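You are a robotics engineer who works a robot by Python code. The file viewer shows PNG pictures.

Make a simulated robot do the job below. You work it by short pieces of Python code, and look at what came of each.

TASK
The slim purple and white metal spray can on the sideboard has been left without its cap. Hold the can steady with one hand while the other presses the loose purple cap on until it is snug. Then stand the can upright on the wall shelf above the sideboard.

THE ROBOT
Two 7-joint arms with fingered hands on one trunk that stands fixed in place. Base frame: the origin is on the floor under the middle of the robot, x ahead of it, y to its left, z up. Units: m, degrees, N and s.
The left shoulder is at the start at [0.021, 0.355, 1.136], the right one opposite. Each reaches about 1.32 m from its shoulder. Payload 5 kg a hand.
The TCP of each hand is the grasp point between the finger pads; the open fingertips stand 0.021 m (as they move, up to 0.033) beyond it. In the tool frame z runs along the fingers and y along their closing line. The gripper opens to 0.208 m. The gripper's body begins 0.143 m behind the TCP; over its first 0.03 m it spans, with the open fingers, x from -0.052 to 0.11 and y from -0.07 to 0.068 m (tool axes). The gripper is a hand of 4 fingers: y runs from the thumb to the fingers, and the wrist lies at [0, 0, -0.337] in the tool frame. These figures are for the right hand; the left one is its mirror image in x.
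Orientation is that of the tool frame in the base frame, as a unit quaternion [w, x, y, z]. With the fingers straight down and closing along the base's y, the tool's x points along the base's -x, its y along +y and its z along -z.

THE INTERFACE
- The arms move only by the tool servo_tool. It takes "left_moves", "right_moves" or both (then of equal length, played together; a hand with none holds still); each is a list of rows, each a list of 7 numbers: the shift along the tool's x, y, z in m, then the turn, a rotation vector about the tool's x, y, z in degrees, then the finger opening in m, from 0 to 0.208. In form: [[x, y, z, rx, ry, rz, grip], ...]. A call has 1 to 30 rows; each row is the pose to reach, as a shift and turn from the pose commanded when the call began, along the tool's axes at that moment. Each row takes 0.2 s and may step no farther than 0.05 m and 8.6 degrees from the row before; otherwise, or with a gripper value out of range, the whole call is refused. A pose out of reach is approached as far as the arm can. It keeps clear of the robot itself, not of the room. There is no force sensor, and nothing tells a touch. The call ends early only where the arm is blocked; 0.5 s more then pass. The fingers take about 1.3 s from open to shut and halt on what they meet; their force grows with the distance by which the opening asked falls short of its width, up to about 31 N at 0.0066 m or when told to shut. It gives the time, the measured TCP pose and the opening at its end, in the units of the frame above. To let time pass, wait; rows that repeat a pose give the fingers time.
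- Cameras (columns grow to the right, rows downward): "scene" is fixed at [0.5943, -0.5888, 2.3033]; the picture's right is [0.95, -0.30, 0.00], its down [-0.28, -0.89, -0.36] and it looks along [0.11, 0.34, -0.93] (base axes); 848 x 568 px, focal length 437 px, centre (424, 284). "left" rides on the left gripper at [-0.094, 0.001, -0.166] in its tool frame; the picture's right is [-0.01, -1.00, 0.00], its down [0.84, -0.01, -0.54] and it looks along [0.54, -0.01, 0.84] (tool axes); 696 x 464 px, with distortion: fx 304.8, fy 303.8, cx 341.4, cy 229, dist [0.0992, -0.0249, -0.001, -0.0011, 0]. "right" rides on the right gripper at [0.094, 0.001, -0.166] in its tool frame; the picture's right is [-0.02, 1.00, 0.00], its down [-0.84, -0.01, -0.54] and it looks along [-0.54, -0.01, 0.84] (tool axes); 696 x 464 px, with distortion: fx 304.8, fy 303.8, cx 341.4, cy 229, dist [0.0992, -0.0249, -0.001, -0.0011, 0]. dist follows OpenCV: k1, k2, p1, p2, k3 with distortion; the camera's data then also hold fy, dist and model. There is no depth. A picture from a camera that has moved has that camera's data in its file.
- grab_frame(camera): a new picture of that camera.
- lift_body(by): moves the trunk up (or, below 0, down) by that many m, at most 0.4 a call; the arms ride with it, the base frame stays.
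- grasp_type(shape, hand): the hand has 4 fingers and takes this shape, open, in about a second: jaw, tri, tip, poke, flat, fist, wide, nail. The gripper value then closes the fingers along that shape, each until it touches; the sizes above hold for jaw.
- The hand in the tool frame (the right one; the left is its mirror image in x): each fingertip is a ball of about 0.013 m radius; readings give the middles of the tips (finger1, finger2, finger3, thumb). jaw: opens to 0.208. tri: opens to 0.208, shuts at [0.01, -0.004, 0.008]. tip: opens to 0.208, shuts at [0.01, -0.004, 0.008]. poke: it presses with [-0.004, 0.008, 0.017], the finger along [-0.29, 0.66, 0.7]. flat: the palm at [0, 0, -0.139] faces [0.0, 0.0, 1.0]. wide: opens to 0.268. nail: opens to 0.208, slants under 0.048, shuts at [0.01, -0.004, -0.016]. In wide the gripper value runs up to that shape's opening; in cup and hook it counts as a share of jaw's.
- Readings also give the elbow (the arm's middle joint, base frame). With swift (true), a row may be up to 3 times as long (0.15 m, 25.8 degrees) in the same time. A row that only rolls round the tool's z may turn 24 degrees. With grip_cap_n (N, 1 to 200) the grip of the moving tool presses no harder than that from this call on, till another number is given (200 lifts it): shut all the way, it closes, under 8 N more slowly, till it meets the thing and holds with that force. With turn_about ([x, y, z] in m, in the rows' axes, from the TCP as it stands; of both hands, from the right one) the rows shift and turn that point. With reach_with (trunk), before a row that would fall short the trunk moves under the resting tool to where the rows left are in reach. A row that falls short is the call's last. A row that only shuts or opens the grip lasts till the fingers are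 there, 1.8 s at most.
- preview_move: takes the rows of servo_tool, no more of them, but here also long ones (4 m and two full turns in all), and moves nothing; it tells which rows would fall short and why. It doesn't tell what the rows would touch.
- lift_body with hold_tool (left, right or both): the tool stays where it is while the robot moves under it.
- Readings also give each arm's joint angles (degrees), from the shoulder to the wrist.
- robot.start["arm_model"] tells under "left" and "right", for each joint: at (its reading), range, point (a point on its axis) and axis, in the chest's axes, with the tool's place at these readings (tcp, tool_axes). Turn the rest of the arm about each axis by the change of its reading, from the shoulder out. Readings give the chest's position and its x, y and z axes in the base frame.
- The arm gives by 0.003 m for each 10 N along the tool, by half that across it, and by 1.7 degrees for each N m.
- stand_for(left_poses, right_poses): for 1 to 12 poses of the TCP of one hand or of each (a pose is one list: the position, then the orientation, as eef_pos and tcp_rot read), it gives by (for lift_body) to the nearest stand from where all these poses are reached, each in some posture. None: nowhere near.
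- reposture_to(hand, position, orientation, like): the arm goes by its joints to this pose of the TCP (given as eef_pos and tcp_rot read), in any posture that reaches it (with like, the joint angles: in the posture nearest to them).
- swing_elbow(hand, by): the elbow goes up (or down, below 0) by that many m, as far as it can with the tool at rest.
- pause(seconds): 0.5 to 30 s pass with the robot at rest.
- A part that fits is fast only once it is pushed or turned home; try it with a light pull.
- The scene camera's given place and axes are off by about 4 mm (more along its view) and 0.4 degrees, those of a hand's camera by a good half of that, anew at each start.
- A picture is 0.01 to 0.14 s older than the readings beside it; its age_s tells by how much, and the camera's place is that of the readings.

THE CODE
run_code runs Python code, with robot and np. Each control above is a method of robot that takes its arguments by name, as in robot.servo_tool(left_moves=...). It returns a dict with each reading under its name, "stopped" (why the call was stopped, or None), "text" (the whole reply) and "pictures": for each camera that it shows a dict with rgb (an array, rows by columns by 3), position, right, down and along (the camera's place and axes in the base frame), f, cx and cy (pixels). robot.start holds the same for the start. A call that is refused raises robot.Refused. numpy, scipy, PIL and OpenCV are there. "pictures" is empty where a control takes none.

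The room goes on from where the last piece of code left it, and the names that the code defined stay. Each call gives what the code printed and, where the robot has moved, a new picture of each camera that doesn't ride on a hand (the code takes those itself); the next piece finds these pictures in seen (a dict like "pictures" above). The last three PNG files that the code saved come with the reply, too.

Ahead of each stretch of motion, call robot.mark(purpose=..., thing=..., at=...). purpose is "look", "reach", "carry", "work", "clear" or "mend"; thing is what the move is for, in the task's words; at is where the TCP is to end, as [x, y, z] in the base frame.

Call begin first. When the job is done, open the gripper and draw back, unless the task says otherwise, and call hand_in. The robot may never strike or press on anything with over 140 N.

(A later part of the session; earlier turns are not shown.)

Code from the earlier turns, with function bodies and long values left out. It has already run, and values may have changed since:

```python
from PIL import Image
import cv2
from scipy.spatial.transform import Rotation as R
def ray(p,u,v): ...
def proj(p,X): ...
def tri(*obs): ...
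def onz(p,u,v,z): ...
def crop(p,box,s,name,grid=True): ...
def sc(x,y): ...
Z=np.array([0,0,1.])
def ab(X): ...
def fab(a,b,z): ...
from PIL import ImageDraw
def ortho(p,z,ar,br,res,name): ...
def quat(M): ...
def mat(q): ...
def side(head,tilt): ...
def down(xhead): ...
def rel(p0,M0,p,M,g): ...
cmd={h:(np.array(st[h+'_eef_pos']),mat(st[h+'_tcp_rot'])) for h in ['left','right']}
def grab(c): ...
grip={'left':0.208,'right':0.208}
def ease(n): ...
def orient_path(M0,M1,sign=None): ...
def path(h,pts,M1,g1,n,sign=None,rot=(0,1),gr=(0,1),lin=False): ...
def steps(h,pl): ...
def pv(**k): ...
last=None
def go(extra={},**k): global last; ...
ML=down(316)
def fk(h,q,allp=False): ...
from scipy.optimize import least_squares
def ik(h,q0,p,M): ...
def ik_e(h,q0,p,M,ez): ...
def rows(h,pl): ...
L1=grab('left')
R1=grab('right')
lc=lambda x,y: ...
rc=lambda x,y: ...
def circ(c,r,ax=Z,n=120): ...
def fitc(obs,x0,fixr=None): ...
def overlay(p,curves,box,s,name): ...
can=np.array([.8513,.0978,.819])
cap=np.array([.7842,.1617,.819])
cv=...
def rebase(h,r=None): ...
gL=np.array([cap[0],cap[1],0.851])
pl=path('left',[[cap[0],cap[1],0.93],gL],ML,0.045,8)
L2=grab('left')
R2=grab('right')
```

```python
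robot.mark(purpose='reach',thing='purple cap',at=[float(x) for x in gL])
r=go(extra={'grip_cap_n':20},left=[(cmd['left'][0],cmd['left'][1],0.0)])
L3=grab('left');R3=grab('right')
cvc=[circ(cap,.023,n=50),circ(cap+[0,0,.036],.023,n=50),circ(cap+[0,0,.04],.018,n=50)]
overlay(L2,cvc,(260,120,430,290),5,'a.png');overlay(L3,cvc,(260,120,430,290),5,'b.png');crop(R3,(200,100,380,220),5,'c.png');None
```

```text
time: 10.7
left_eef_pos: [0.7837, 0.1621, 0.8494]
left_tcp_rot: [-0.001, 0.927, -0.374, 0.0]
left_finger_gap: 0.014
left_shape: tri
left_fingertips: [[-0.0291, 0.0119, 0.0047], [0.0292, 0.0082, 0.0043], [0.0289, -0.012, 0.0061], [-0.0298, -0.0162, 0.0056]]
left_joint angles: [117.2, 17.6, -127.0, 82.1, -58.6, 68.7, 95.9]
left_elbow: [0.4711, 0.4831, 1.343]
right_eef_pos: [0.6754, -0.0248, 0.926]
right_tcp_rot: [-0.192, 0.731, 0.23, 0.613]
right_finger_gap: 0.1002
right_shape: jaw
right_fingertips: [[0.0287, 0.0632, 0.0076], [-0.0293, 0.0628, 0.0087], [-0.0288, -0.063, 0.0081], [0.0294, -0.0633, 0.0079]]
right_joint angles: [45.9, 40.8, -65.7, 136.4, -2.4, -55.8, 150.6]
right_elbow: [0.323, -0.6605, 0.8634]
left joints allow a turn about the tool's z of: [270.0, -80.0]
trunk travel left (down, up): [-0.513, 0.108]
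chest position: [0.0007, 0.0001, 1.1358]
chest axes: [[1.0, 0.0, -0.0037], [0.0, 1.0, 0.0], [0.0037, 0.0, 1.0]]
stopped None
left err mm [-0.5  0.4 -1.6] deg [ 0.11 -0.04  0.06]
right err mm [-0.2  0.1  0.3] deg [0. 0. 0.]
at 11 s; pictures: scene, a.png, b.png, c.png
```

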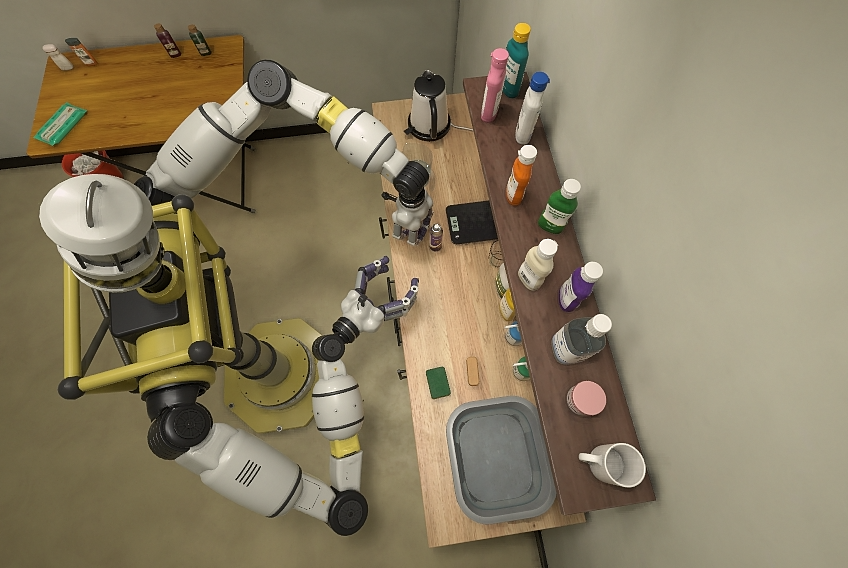

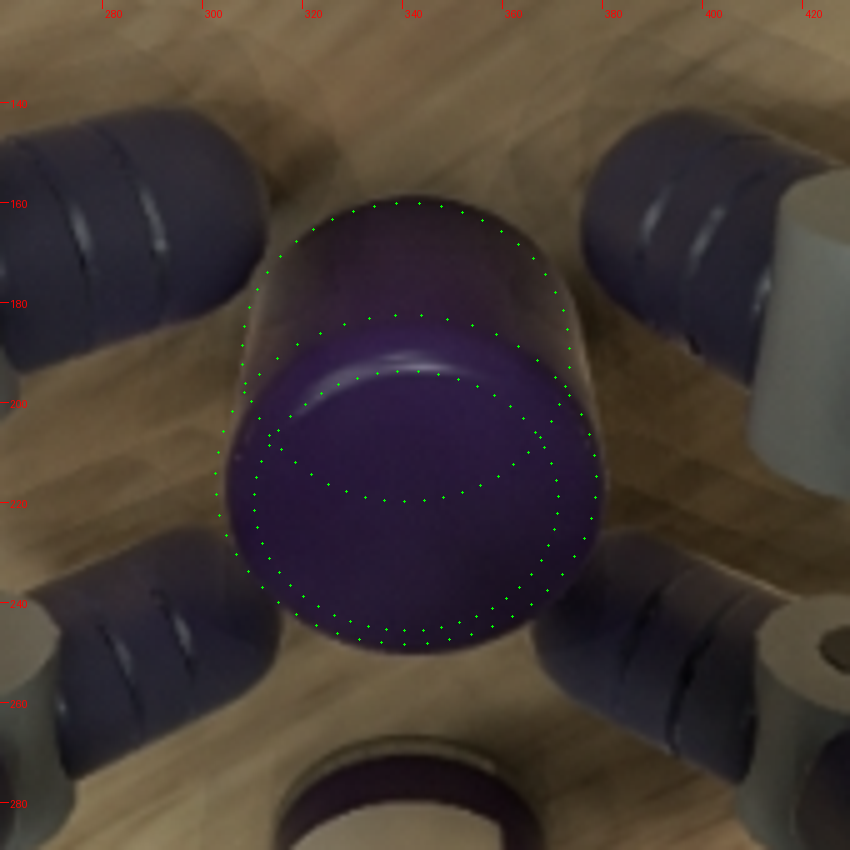

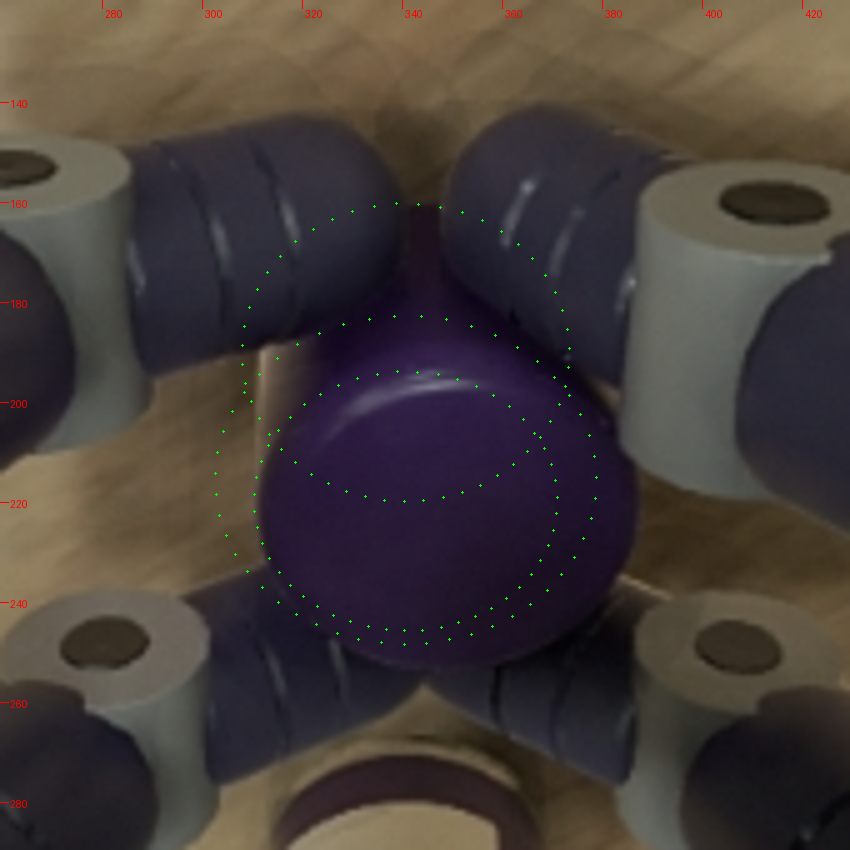

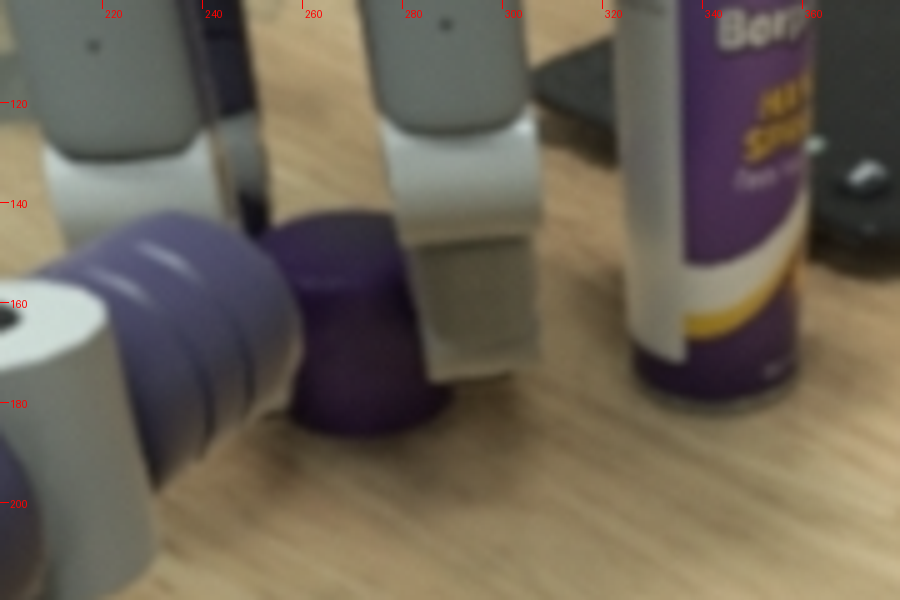

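```python
MR=side(35,6)
gR=can+[0,0,0.062]-0.006*MR[:,2]
cap_t=np.array([0.0,-0.0035,0.0])   # cap axis in the left tool frame
hov=np.array([can[0],can[1],1.022])-ML@cap_t
robot.mark(purpose='carry',thing='purple cap over the spray can, right hand reaching for the can',at=[float(x) for x in hov])
n=16
pL=cmd['left'][0]
plL=path('left',[pL+[0,0,0.09],pL+[0.004,-0.004,0.15],[0.812,0.135,1.028],hov],ML,0.0,n)
plR=[(cmd['right'][0],cmd['right'][1],grip['right'])]*5+path('right',[gR-0.09*MR[:,2]+[0,0,0.004],gR],MR,0.085,n-5)
for a_,b_ in zip(plL,plR):print(a_[0].round(3),b_[0].round(3))
pv(left=plL,right=plR)
```

```text
[0.784 0.162 0.857] [ 0.676 -0.025  0.926]
[0.784 0.162 0.869] [ 0.676 -0.025  0.926]
[0.784 0.162 0.886] [ 0.676 -0.025  0.926]
[0.784 0.162 0.904] [ 0.676 -0.025  0.926]
[0.784 0.162 0.922] [ 0.676 -0.025  0.926]
[0.784 0.162 0.939] [ 0.682 -0.021  0.923]
[0.785 0.161 0.958] [ 0.694 -0.012  0.919]
[0.786 0.16  0.976] [0.713 0.001 0.912]
[0.787 0.159 0.994] [0.732 0.014 0.906]
[0.791 0.155 1.008] [0.751 0.027 0.901]
[0.801 0.146 1.022] [0.77  0.041 0.896]
[0.813 0.134 1.028] [0.789 0.054 0.892]
[0.824 0.122 1.028] [0.808 0.067 0.888]
[0.836 0.109 1.026] [0.827 0.081 0.884]
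[0.845 0.1   1.024] [0.84  0.09  0.882]
[0.849 0.095 1.022] [0.846 0.094 0.882]
left max step (np.float64(0.02), np.float64(0.0))
right max step (np.float64(0.0238), np.float64(0.45))
every row is in reach
left fingertips at the last pose, as now bent (base frame): [[0.818, 0.107, 1.015], [0.863, 0.07, 1.017], [0.877, 0.085, 1.015], [0.837, 0.129, 1.015]]
right fingertips at the last pose, as now bent (base frame): [[0.891, 0.05, 0.91], [0.886, 0.047, 0.852], [0.814, 0.15, 0.852], [0.819, 0.153, 0.91]]
at 11 s; pictures: scene
```

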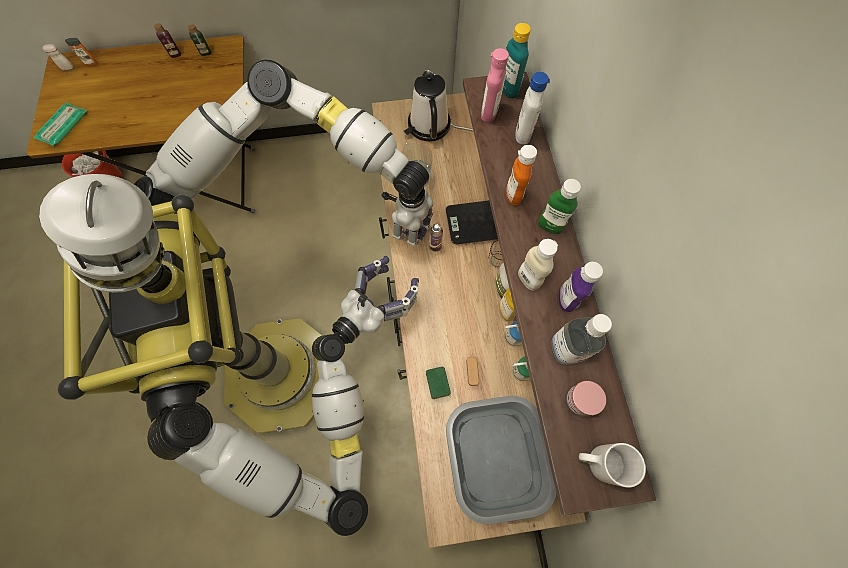

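```python
r=go(left=plL,right=plR)
L4=grab('left');R4=grab('right')
Image.fromarray(L4['rgb']).save('l.png');Image.fromarray(R4['rgb']).save('r.png')
```

```text
time: 14.4
left_eef_pos: [0.8464, 0.0953, 1.0218]
left_tcp_rot: [-0.001, 0.927, -0.374, -0.001]
left_finger_gap: 0.013
left_shape: tri
left_fingertips: [[-0.0291, 0.0119, 0.0047], [0.029, 0.0084, 0.005], [0.0289, -0.012, 0.0061], [-0.0305, -0.0149, 0.0058]]
left_joint angles: [119.2, 6.9, -119.9, 57.5, -52.1, 86.4, 87.5]
left_elbow: [0.4771, 0.3857, 1.3684]
right_eef_pos: [0.8459, 0.0938, 0.8816]
right_tcp_rot: [-0.202, 0.71, 0.222, 0.637]
right_finger_gap: 0.0856
right_shape: jaw
right_fingertips: [[0.0292, 0.0564, 0.008], [-0.0289, 0.0567, 0.0079], [-0.0288, -0.0561, 0.0083], [0.0296, -0.0555, 0.0082]]
right_joint angles: [46.1, 22.1, -63.0, 106.7, -7.5, -40.3, 146.8]
right_elbow: [0.3786, -0.5153, 0.8087]
left joints allow a turn about the tool's z of: [260.0, -90.0]
right joints allow a turn about the tool's z of: [110.0, -360.0]
trunk travel left (down, up): [-0.513, 0.108]
chest position: [0.0008, 0.0001, 1.1362]
chest axes: [[1.0, 0.0, -0.0037], [0.0, 1.0, 0.0], [0.0037, 0.0, 1.0]]
stopped None
left err mm [-2.5  0.  -0.2] deg [0.15 0.06 0.06]
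right err mm [-0.5 -0.6 -0. ] deg [ 0.11  0.24 -0.07]
at 14 s; pictures: scene, l.png, r.png
```

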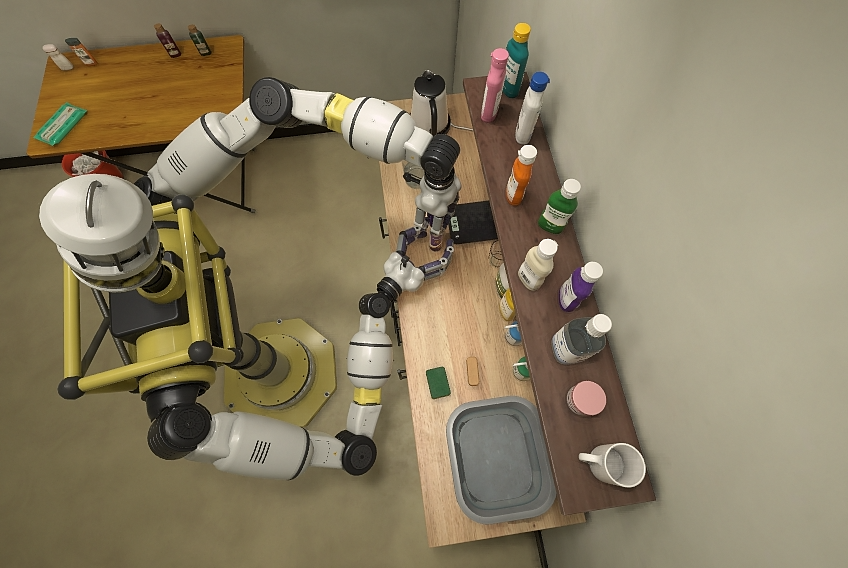

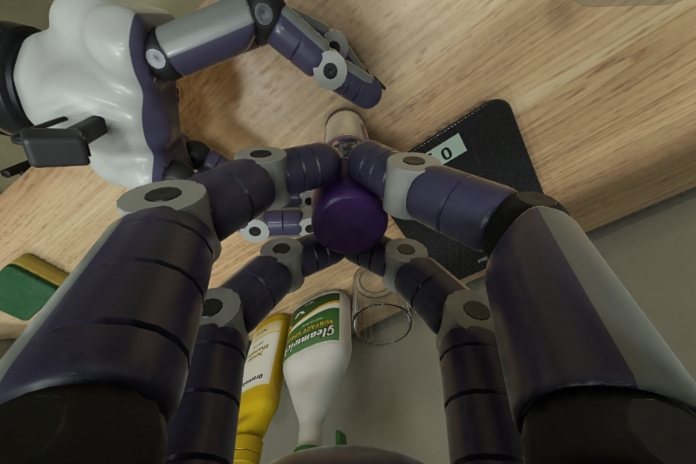

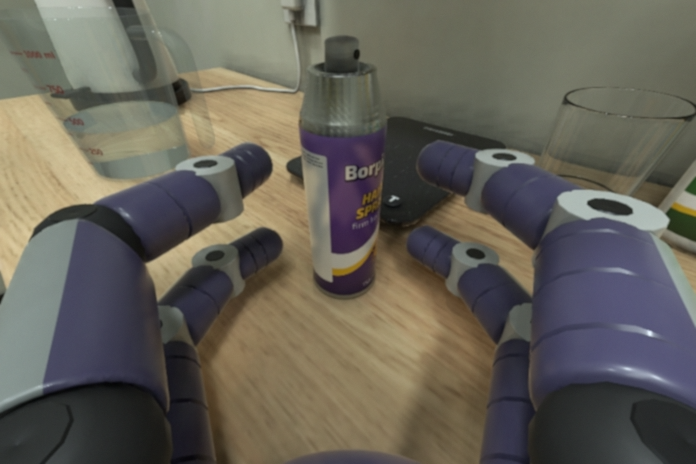

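```python
def canc(c):
    c=np.array(c);return [circ(c,.0228,n=50),circ(c+[0,0,.118],.0228,n=50),circ(c+[0,0,.142],.016,n=50),circ(c+[0,0,.153],.0078,n=30)]
def tips(h,r=None):
    r=r or last;return np.array(r[h+'_eef_pos'])+np.array(r[h+'_fingertips'])@mat(r[h+'_tcp_rot']).T
overlay(R4,canc(can)+[tips('right')],(220,20,470,310),4,'a.png')
overlay(L4,canc(can)+[tips('right'),tips('left')],(270,70,420,270),5,'b.png');None
```

```text
at 14 s; pictures: a.png, b.png
```

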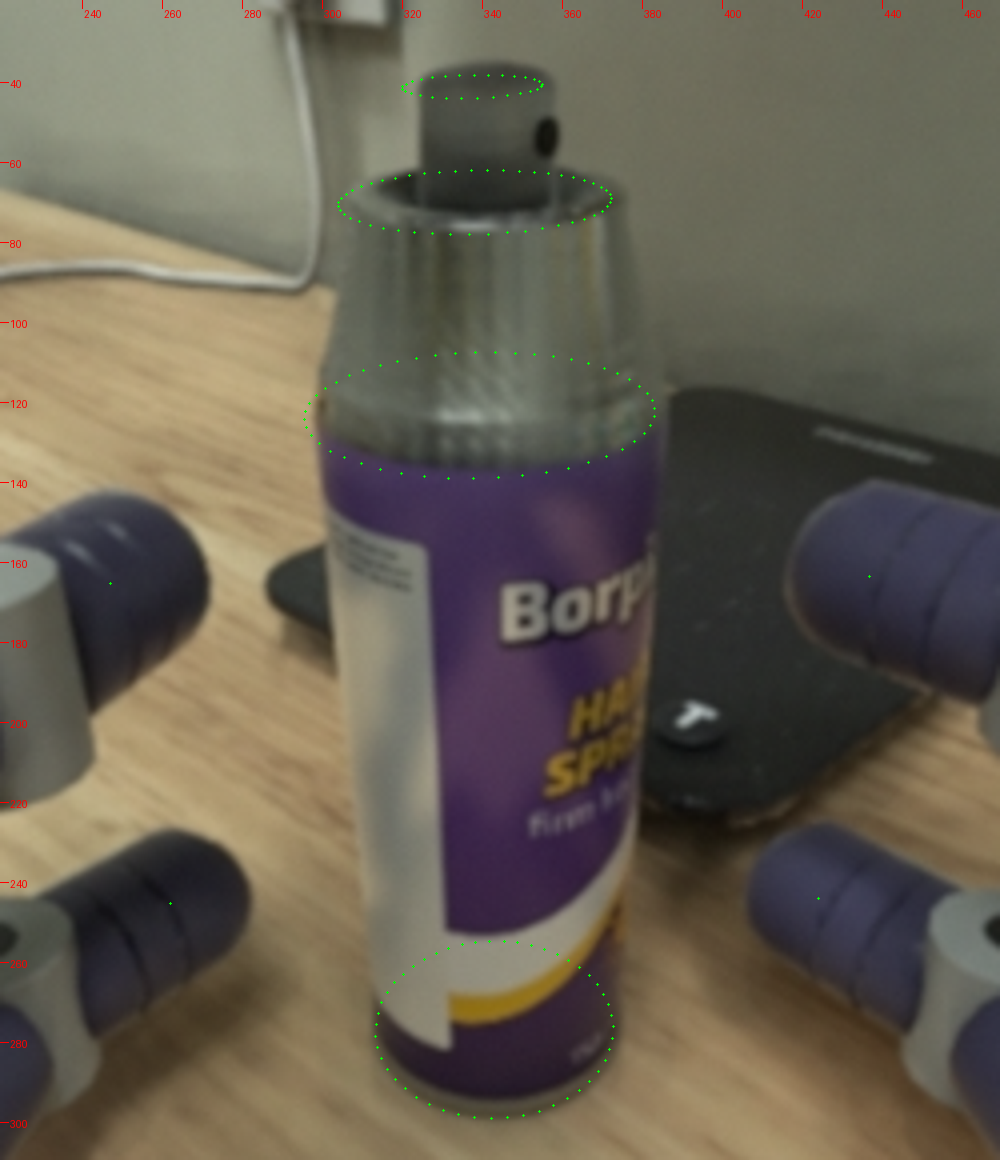

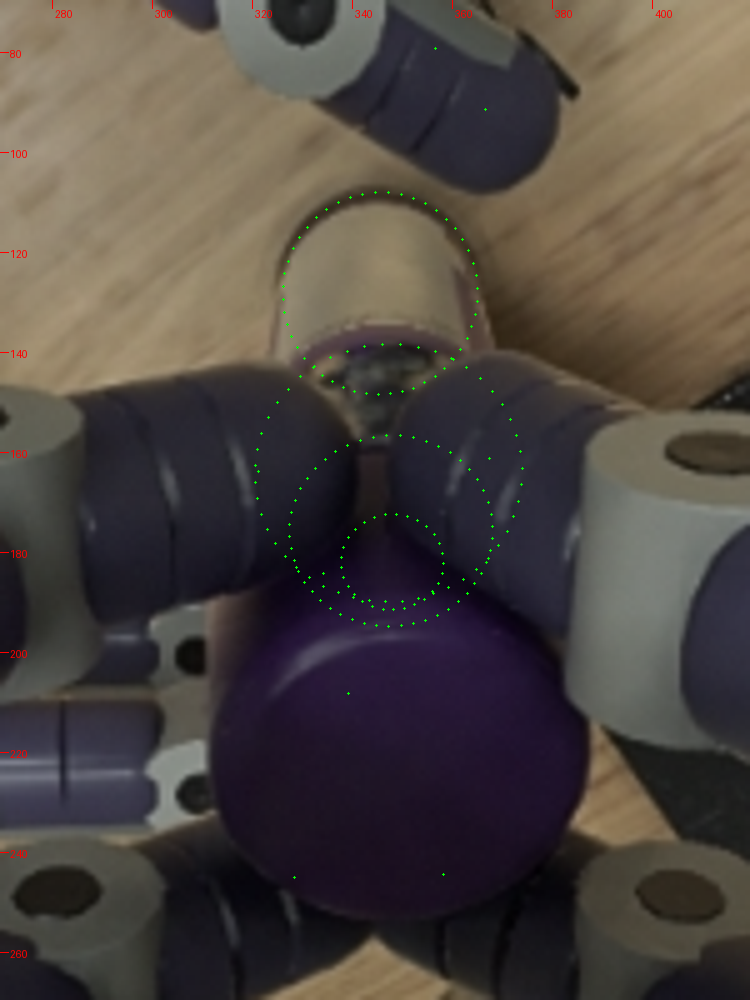

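```python
robot.mark(purpose='reach',thing='spray can, to hold it steady',at=[float(x) for x in gR])
r=go(extra={'grip_cap_n':20},right=[(cmd['right'][0],cmd['right'][1],0.0)])
L5=grab('left');R5=grab('right')
overlay(R5,canc(can)+[tips('right')],(220,20,470,310),4,'a.png')
overlay(L5,canc(can)+[tips('right'),tips('left')],(270,70,420,270),5,'b.png');None
```

```text
time: 16.6
left_eef_pos: [0.8464, 0.0956, 1.022]
left_tcp_rot: [-0.001, 0.927, -0.374, 0.0]
left_finger_gap: 0.013
left_shape: tri
left_fingertips: [[-0.0291, 0.0119, 0.0047], [0.029, 0.0084, 0.005], [0.0289, -0.012, 0.0061], [-0.0305, -0.0149, 0.0058]]
left_joint angles: [119.3, 7.1, -119.9, 57.8, -52.2, 86.1, 87.6]
left_elbow: [0.4758, 0.3872, 1.3698]
right_eef_pos: [0.8461, 0.0943, 0.8813]
right_tcp_rot: [-0.203, 0.709, 0.223, 0.638]
right_finger_gap: 0.0421
right_shape: jaw
right_fingertips: [[0.0291, 0.034, 0.0087], [-0.0297, 0.034, 0.0089], [-0.0286, -0.0333, 0.0076], [0.0301, -0.0318, 0.0087]]
right_joint angles: [46.1, 22.0, -63.0, 106.6, -7.6, -40.3, 146.8]
right_elbow: [0.3786, -0.5153, 0.8087]
right joints allow a turn about the tool's z of: [110.0, -360.0]
trunk travel left (down, up): [-0.513, 0.108]
chest position: [0.0008, 0.0001, 1.1362]
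chest axes: [[1.0, 0.0, -0.0037], [0.0, 1.0, 0.0], [0.0037, 0.0, 1.0]]
stopped None
left err mm [-2.5  0.3  0. ] deg [ 0.11 -0.04  0.06]
right err mm [-0.3 -0.1 -0.3] deg [0.17 0.09 0.09]
at 17 s; pictures: scene, a.png, b.png
```

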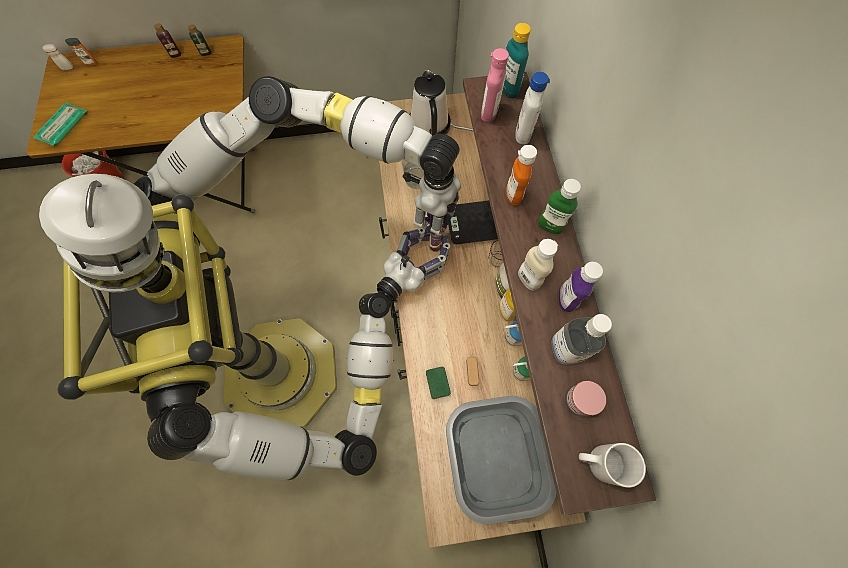

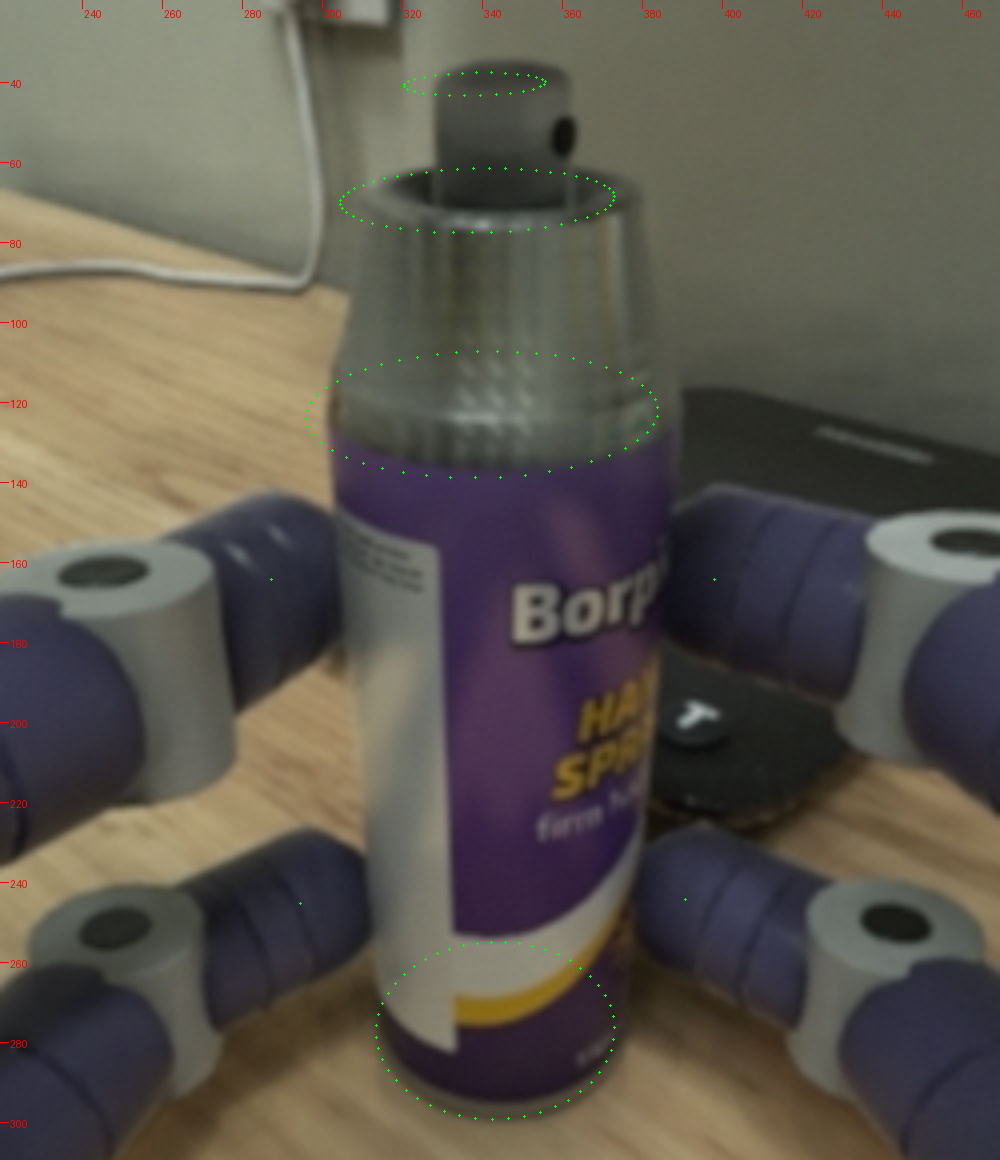

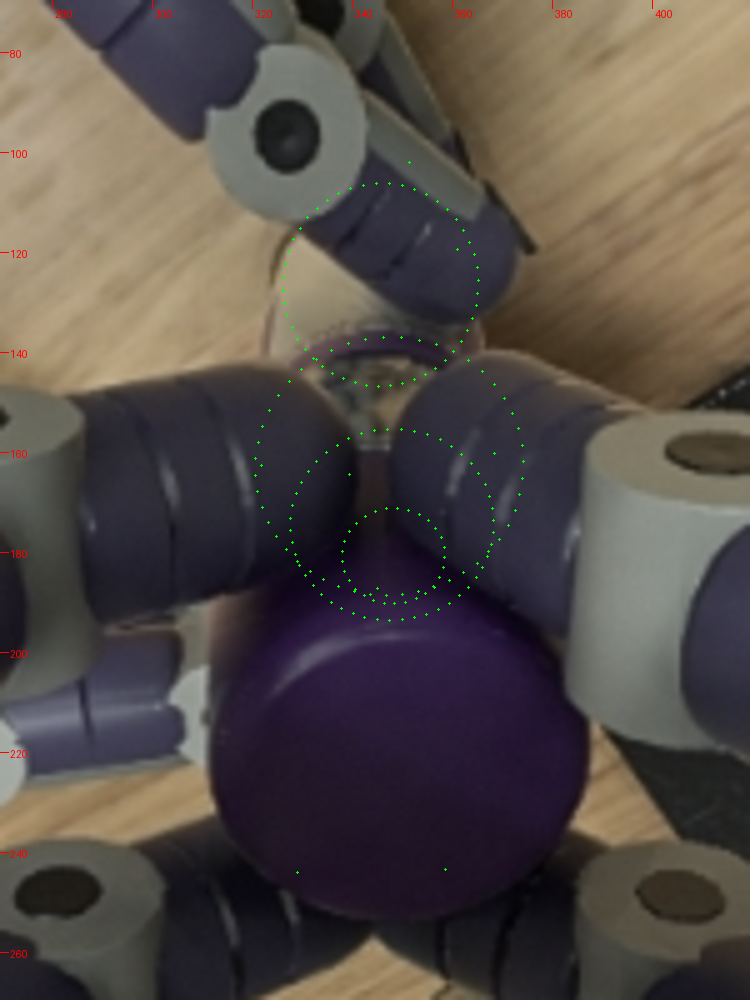

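```python
def enh(p,g=0.6,k=1.4):
    a=(np.clip((p['rgb']/255.)**g*k-0.15,0,1)*255).astype(np.uint8);return a
crop(enh(L2),(290,145,400,265),8,'a.png');crop(enh(L3),(290,145,400,265),8,'b.png');crop(enh(L5),(290,145,400,265),8,'c.png');None
```

```text
at 17 s; pictures: a.png, b.png, c.png
```

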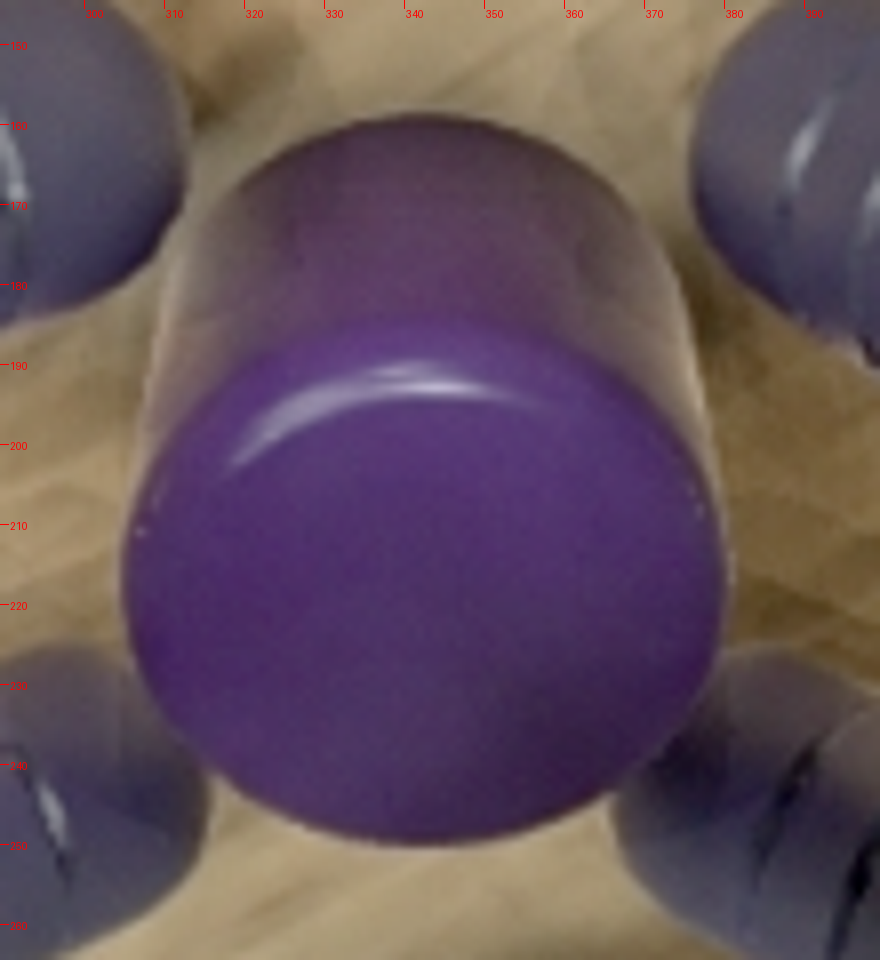

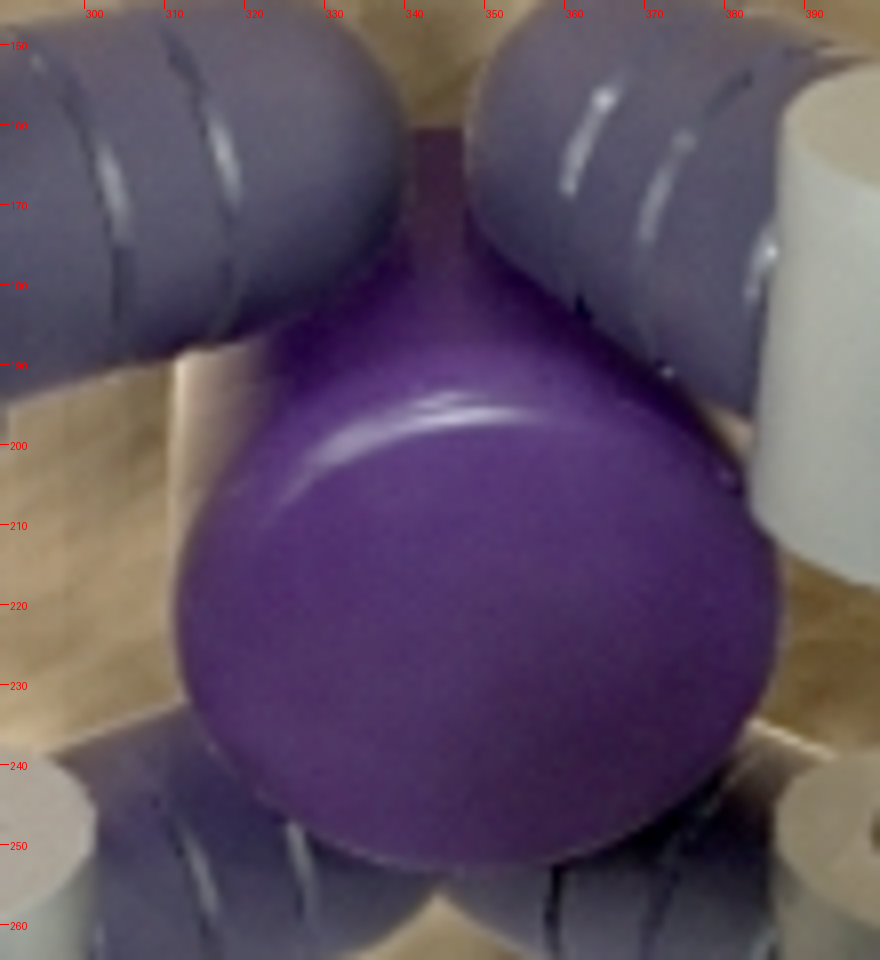

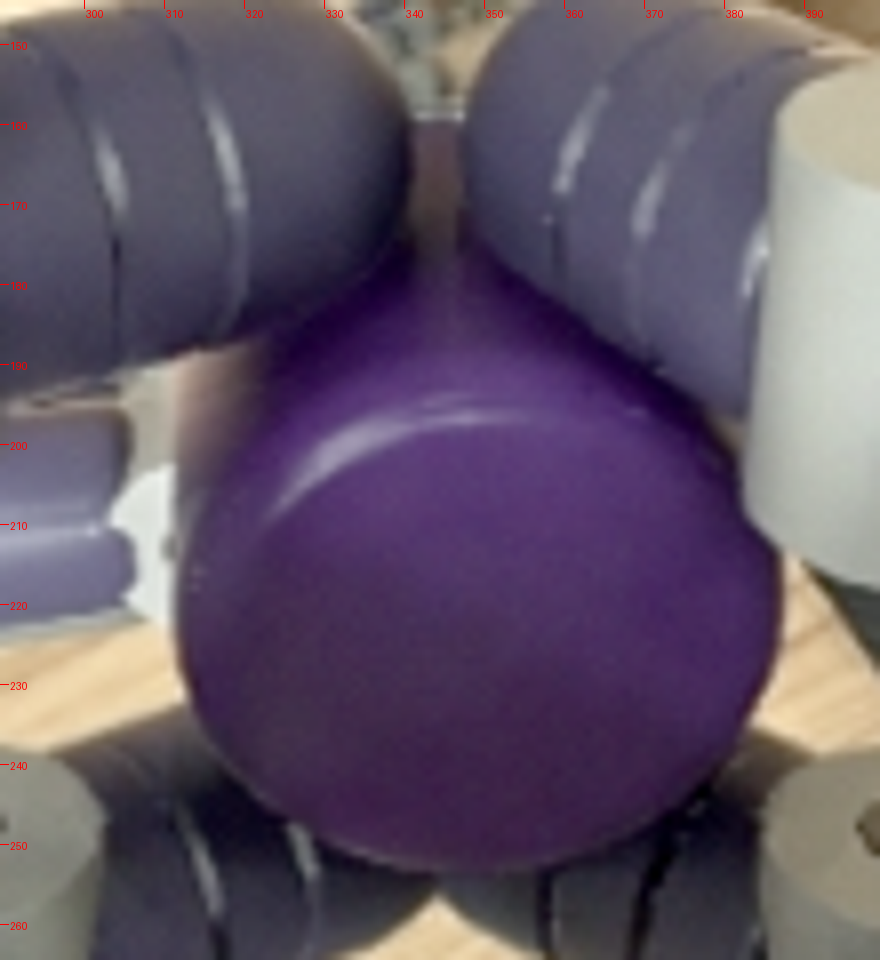

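```python
def capmodel(c,ax,r,h,rr):
    ax=np.array(ax)/np.linalg.norm(ax);pts=[circ(c,r,ax,150)]
    for a in np.linspace(0,np.pi/2,6):pts.append(circ(np.array(c)+ax*(h-rr+rr*np.sin(a)),r-rr+rr*np.cos(a),ax,150))
    return np.vstack(pts)
def sil(p,X,pts):
    H=cv2.convexHull((proj(p,X)*16).astype(np.float32))
    return [cv2.pointPolygonTest(H,(float(q[0]*16),float(q[1]*16)),True)/16 for q in pts]
def lsq(f,x0,st):
    x0=np.array(x0,float);st=np.array(st,float)
    J=lambda x:np.stack([(f(x+s*e)-f(x-s*e))/(2*s) for s,e in zip(st,np.eye(len(x)))],1)
    s=least_squares(f,x0,jac=J,x_scale=st);return s.x,s.fun
k=lambda x,y:(290+x/8-.5,145+y/8-.5)
p2=[k(*q) for q in [(420,114),(300,144),(540,142),(220,210),(630,210),(165,300),(690,300),(144,400),(711,400),(120,560),(731,560),(150,695),(700,700),(230,790),(600,797),(310,830),(420,847),(520,834)]]
x,e=lsq(lambda x:np.array(sil(L2,capmodel([x[0],x[1],.819],Z,x[2],x[3],x[4]),p2)+[(x[4]-.004)*300]),[.784,.162,.023,.041,.004],[1e-4]*5)
print(x.round(4),e.round(1));capg=x[2:]
p5=[k(*q) for q in [(437,120),(174,365),(173,420),(174,480),(175,560),(178,640),(200,715),(250,785),(330,843),(400,865),(470,873),(550,863),(640,833),(720,770),(765,690),(783,590)]]
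pL,MLm=np.array(last['left_eef_pos']),mat(last['left_tcp_rot'])
def capw(x,pL,MLm):
    return pL+MLm@x[:3],MLm@np.array([x[3],x[4],-1])
f=lambda x:np.array(sil(L5,capmodel(*capw(x,pL,MLm),*capg),p5)+[x[3]*3,(x[2]-.029)*100])
x5,e=lsq(f,[0,-.003,.028,0,0],[1e-4]*3+[2e-3]*2);print(x5.round(4),np.degrees(x5[3:]).round(1),e.round(1))
```

```text
[0.7848 0.1629 0.0233 0.0415 0.0048] [-0.4 -0.2  0.1  0.5  0.4 -0.1 -0.9 -0.2 -0.6  0.5  0.9  0.2  0.2 -0.5
  0.3 -0.3  0.   0.   0.2]
[ 0.0006 -0.0021  0.0294  0.1157 -0.0826] [ 6.6 -4.7] [-0.8 -0.  -0.2 -0.1 -0.1  0.2  0.7  0.7  0.1 -0.1 -0.5 -0.5 -0.8 -0.3
  0.7  1.   0.3  0. ]
at 17 s; pictures: none, as the robot has not moved
```

```python
a=crop(enh(R2,0.8,1.3),(240,130,305,200),10,'a.png');b=crop(enh(R3,0.8,1.3),(240,130,305,200),10,'a.png')
im=Image.new('RGB',(1300,700));im.paste(a,(0,0));im.paste(b,(650,0));im.save('a.png')
```

```text
at 17 s; pictures: a.png
```

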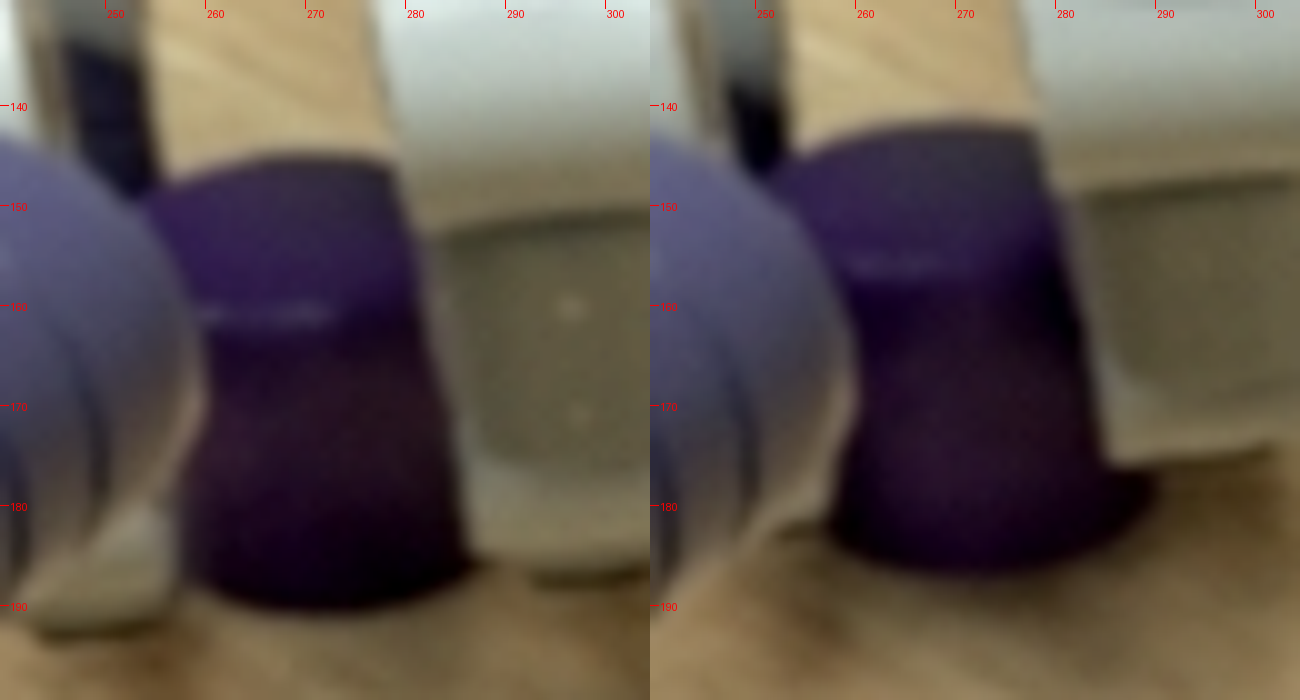

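```python
k2=lambda x,y:(240+x/10-.5,130+y/10-.5)
q2=[k2(*q) for q in [(170,183),(240,160),(320,151),(390,160),(200,585),(260,608),(320,615),(400,605),(470,575)]]
q3=[k2(x-650,y) for x,y in [(795,157),(870,132),(950,120),(1030,128),(832,525),(900,566),(970,575),(1060,562),(1120,535),(1157,495)]]
xr,e=lsq(lambda x:np.array(sil(R2,capmodel([x[0],x[1],x[2]],Z,*capg),q2)+[(x[2]-.819)*500]),[.784,.162,.819],[1e-4]*3);print(xr.round(4),e.round(1))
offR=xr-np.array([x[0],x[1],.819]);print(offR)
p3=[k(*q) for q in [(437,128),(171,365),(170,420),(170,480),(171,560),(174,640),(194,715),(245,785),(330,845),(400,865),(470,871),(550,861),(640,831),(720,765),(762,690),(783,590)]]
pL3,ML3=np.array([0.7837,0.1621,0.8494]),mat([-0.001,0.927,-0.374,0.0])
def f(x):
    c,a=capw(x,pL3,ML3)
    return np.array(sil(L3,capmodel(c,a,*capg),p3)+sil(R3,capmodel(c+offR,a,*capg),q3))
x3,e=lsq(f,[0,-.003,.028,0,0],[1e-4]*3+[2e-3]*2);print(x3.round(4),np.degrees(x3[3:]).round(1),e.round(1))
# can from R5 and L5
kr=lambda x,y:(220+x/4-.5,20+y/4-.5)
kl=lambda x,y:(270+x/5-.5,70+y/5-.5)
pr=[kr(*q) for q in [(328,440),(335,520),(361,790),(376,960),(682,420),(673,500),(646,800),(630,960),(505,1116),(420,1092),(590,1085)]]
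plc=[kl(*q) for q in [(272,275),(267,330),(484,335)]]
def canmodel(c,r=.0228):return np.vstack([circ(c,r,n=150),circ(np.array(c)+[0,0,.122],r,n=150)])
xc,e=lsq(lambda x:np.array(sil(R5,canmodel(x[:3],x[3]),pr)+sil(L5,canmodel(x[:3],x[3]),plc)),[.8515,.095,.819,.0228],[1e-4]*4);print(xc.round(4),e.round(1))
```

```text
[0.7858 0.1635 0.8191] [-0.1 -0.  -0.   0.   0.   0.1 -0.1 -0.1 -0.   0.1]
[0.00098563 0.00063352 0.00011208]
[ 0.     -0.0029  0.027   0.0034 -0.0674] [ 0.2 -3.9] [-0.3 -0.3 -0.1  0.1  0.6  0.8  0.3  0.2 -0.2  0.1  0.1  0.1 -0.5 -0.1
  0.9  1.4 -0.5 -0.1 -0.2  0.   1.4  0.4 -0.  -0.2 -0.1  0.4]
[0.8512 0.0949 0.8223 0.0229] [ 0.9  0.5 -0.1 -0.8 -1.  -0.3  0.3  1.1 -0.2 -0.9  1.2 -0.8  0.1 -0.5]
at 17 s; pictures: none, as the robot has not moved
```

```python
rim_t=np.array([0.0,-0.0029,0.027]);ax_t=np.array([0.0,-0.068,-1]);ax_t/=np.linalg.norm(ax_t)
def level(M,ax_t,tgt=Z):
    a=M@ax_t;c=np.cross(a,tgt);s=np.linalg.norm(c)
    return R.from_rotvec(c/s*np.arcsin(s)).as_matrix()@M
ML2=level(ML,ax_t)
can2=np.array([0.8515,0.0950,0.819])
errL=np.array(last['left_eef_pos'])-cmd['left'][0]
tgt=np.array([can2[0],can2[1],0.967])-ML2@rim_t
print(tgt,errL,ML2.round(3))
robot.mark(purpose='carry',thing='purple cap onto the spray can',at=[float(v) for v in tgt])
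tc=tgt-errL*0.7
pl=path('left',[[tc[0],tc[1],tc[2]+0.012],tc],ML2,0.0,5,rot=(0,.6))
r=go(left=pl)
L6=grab('left');R6=grab('right')
Image.fromarray(R6['rgb']).save('r.png');crop(enh(R6,0.7,1.3),(260,0,430,150),6,'a.png');crop(enh(L6),(270,90,420,270),5,'b.png');None
```

```text
[0.84821768 0.09160106 0.99374105] [-0.0024687   0.00031769  0.        ] [[ 0.719 -0.693  0.047]
 [-0.695 -0.718  0.049]
 [ 0.    -0.068 -0.998]]
time: 18.1
left_eef_pos: [0.8491, 0.0924, 0.9918]
left_tcp_rot: [-0.03, 0.927, -0.374, 0.016]
left_finger_gap: 0.013
left_shape: tri
left_fingertips: [[-0.0291, 0.0119, 0.0047], [0.029, 0.0084, 0.005], [0.0289, -0.012, 0.0061], [-0.0305, -0.0149, 0.0058]]
left_joint angles: [119.9, 6.4, -122.5, 61.9, -54.3, 81.7, 90.4]
left_elbow: [0.4744, 0.3799, 1.3719]
right_eef_pos: [0.8454, 0.0946, 0.8806]
right_tcp_rot: [-0.202, 0.71, 0.222, 0.637]
right_finger_gap: 0.0421
right_shape: jaw
right_fingertips: [[0.0291, 0.034, 0.0087], [-0.0297, 0.034, 0.0089], [-0.0286, -0.0333, 0.0076], [0.0301, -0.0318, 0.0087]]
right_joint angles: [46.6, 22.2, -63.6, 106.7, -7.8, -40.4, 147.6]
right_elbow: [0.3837, -0.5157, 0.8124]
left joints allow a turn about the tool's z of: [260.0, -90.0]
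trunk travel left (down, up): [-0.513, 0.108]
chest position: [0.0008, 0.0001, 1.1358]
chest axes: [[1.0, 0.0, -0.0038], [0.0, 1.0, 0.0], [0.0038, 0.0, 1.0]]
stopped None
left err mm [-0.8  1.  -1.9] deg [-0.3  -0.29  0.04]
right err mm [-1.   0.2 -1. ] deg [ 0.11  0.24 -0.07]
at 18 s; pictures: scene, r.png, a.png, b.png
```

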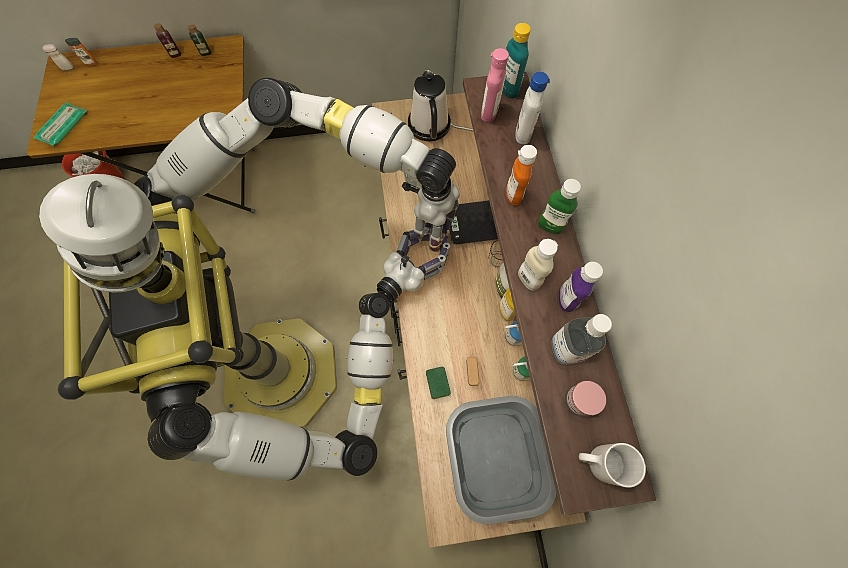

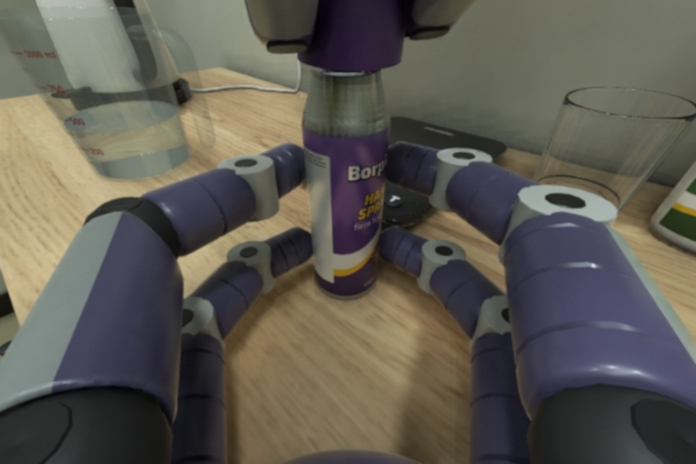

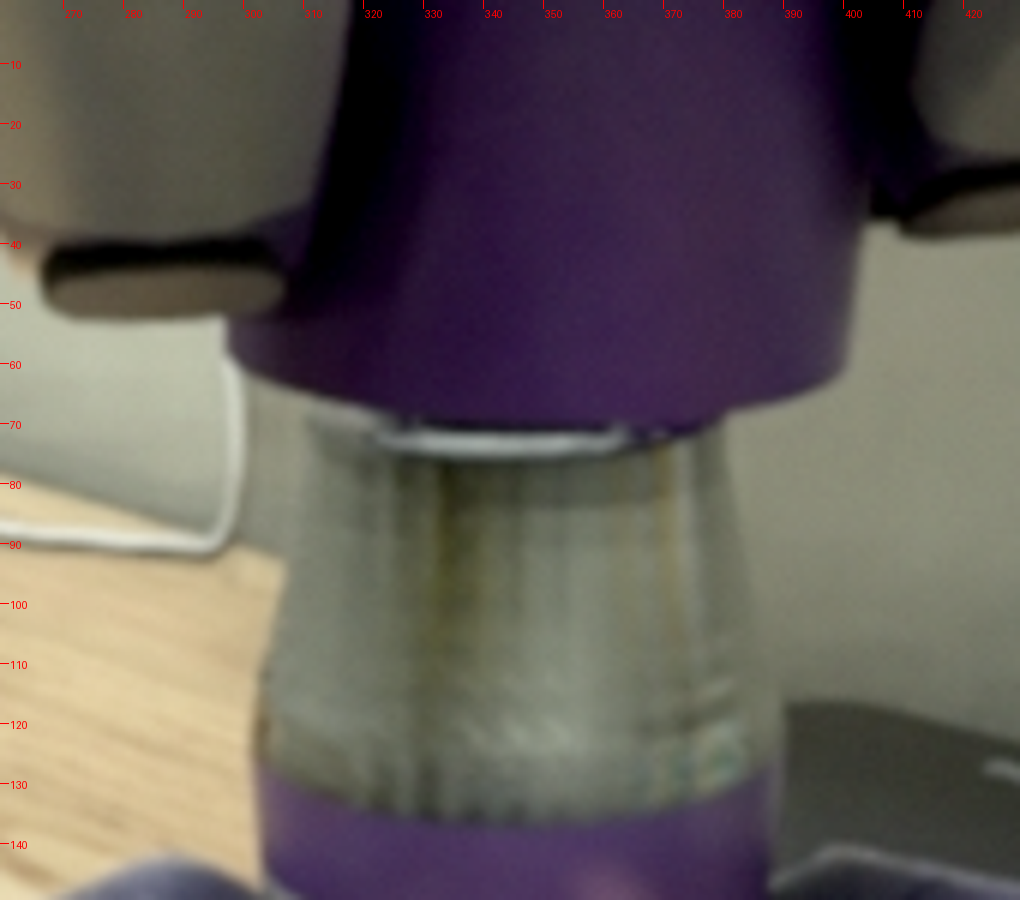

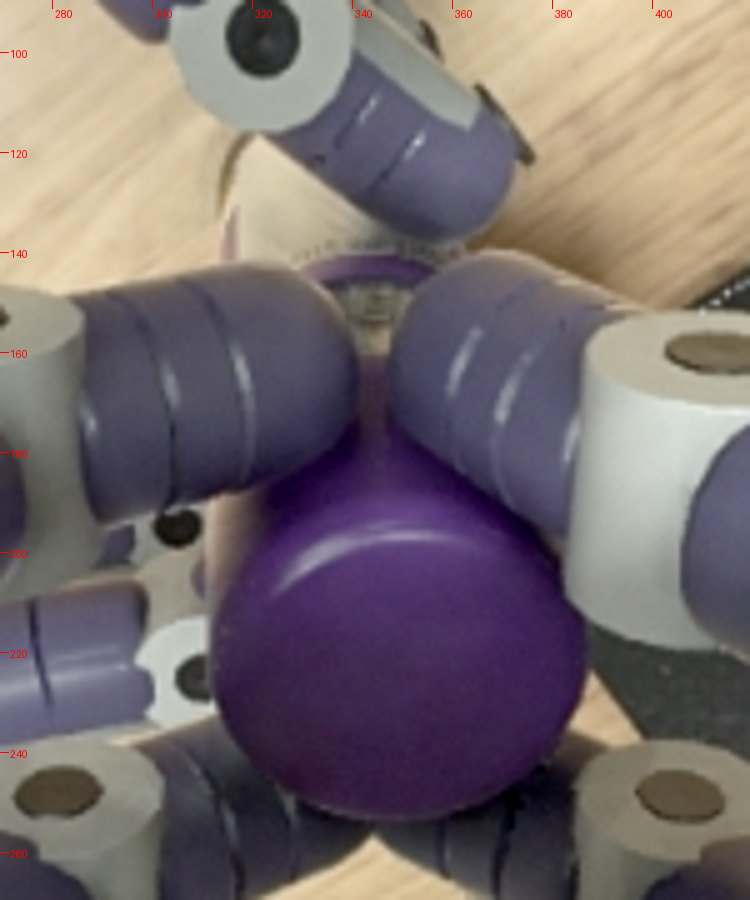

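```python
kr=lambda x,y:(260+x/6-.5,0+y/6-.5)
kl=lambda x,y:(270+x/5-.5,90+y/5-.5)
qcap=[kr(*q) for q in [(224,325),(228,350),(260,378),(300,393),(360,410),(740,412),(800,396),(835,381),(847,355),(855,290),(864,228)]]
pL,MLm=np.array(last['left_eef_pos']),mat(last['left_tcp_rot'])
c0,a0=capw([*rim_t,0,-0.068],pL,MLm);print('pred',c0.round(4),a0.round(3))
# cap in the right camera alone, depth along view held by prior
vd=np.array([np.cos(np.radians(35)),np.sin(np.radians(35)),0]);sd=np.array([vd[1],-vd[0],0])
def f(x):
    return np.array(sil(R6,capmodel(c0+x[0]*vd+x[1]*sd+x[2]*Z,Z+x[3]*vd+x[4]*sd,*capg),qcap)+[x[3]*10])
xx,e=lsq(f,np.zeros(5),[1e-4]*3+[2e-3]*2);cR=c0+xx[0]*vd+xx[1]*sd+xx[2]*Z;print('cap R',cR.round(4),xx.round(4),np.degrees(xx[3:]).round(1),e.round(1))
# can neck centre from symmetric edges in the right camera
for (ul,ur,v) in [(297,724,440),(286,745,560),(252,786,760),(262,770,850)]:
    o,d1=ray(R6,*kr(ul,v));o,d2=ray(R6,*kr(ur,v-8));d=d1+d2;t=((can2-o)@vd)/(d@vd);X=o+t*d
    print(X.round(4),'side off to cap',round((X-cR)@sd*1000,1),'r',round(np.linalg.norm(d1-d2)/2*np.linalg.norm(X-o),4))
cvs=canc(can2)+[circ(c0,capg[0],a0,50)]
overlay(L6,cvs,(270,90,420,270),5,'b.png');overlay(R6,cvs,(260,0,430,150),6,'a.png');None
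```

```text
pred [0.8525 0.0957 0.9651] [-0.005  0.005  1.002]
cap R [0.8544 0.0945 0.9636] [ 0.0009  0.0021 -0.0015 -0.0176  0.0357] [-1.  2.] [-0.2  0.1  0.1  0.1 -0.3  0.1  0.2 -0.2 -0.   0.1 -0.  -0.2]
[0.8515 0.0949 0.958 ] side off to cap -2.0 r 0.0164
[0.8517 0.0947 0.9495] side off to cap -1.8 r 0.0184
[0.8518 0.0946 0.9336] side off to cap -1.6 r 0.0229
[0.8516 0.0948 0.9256] side off to cap -1.9 r 0.0225
at 18 s; pictures: b.png, a.png
```

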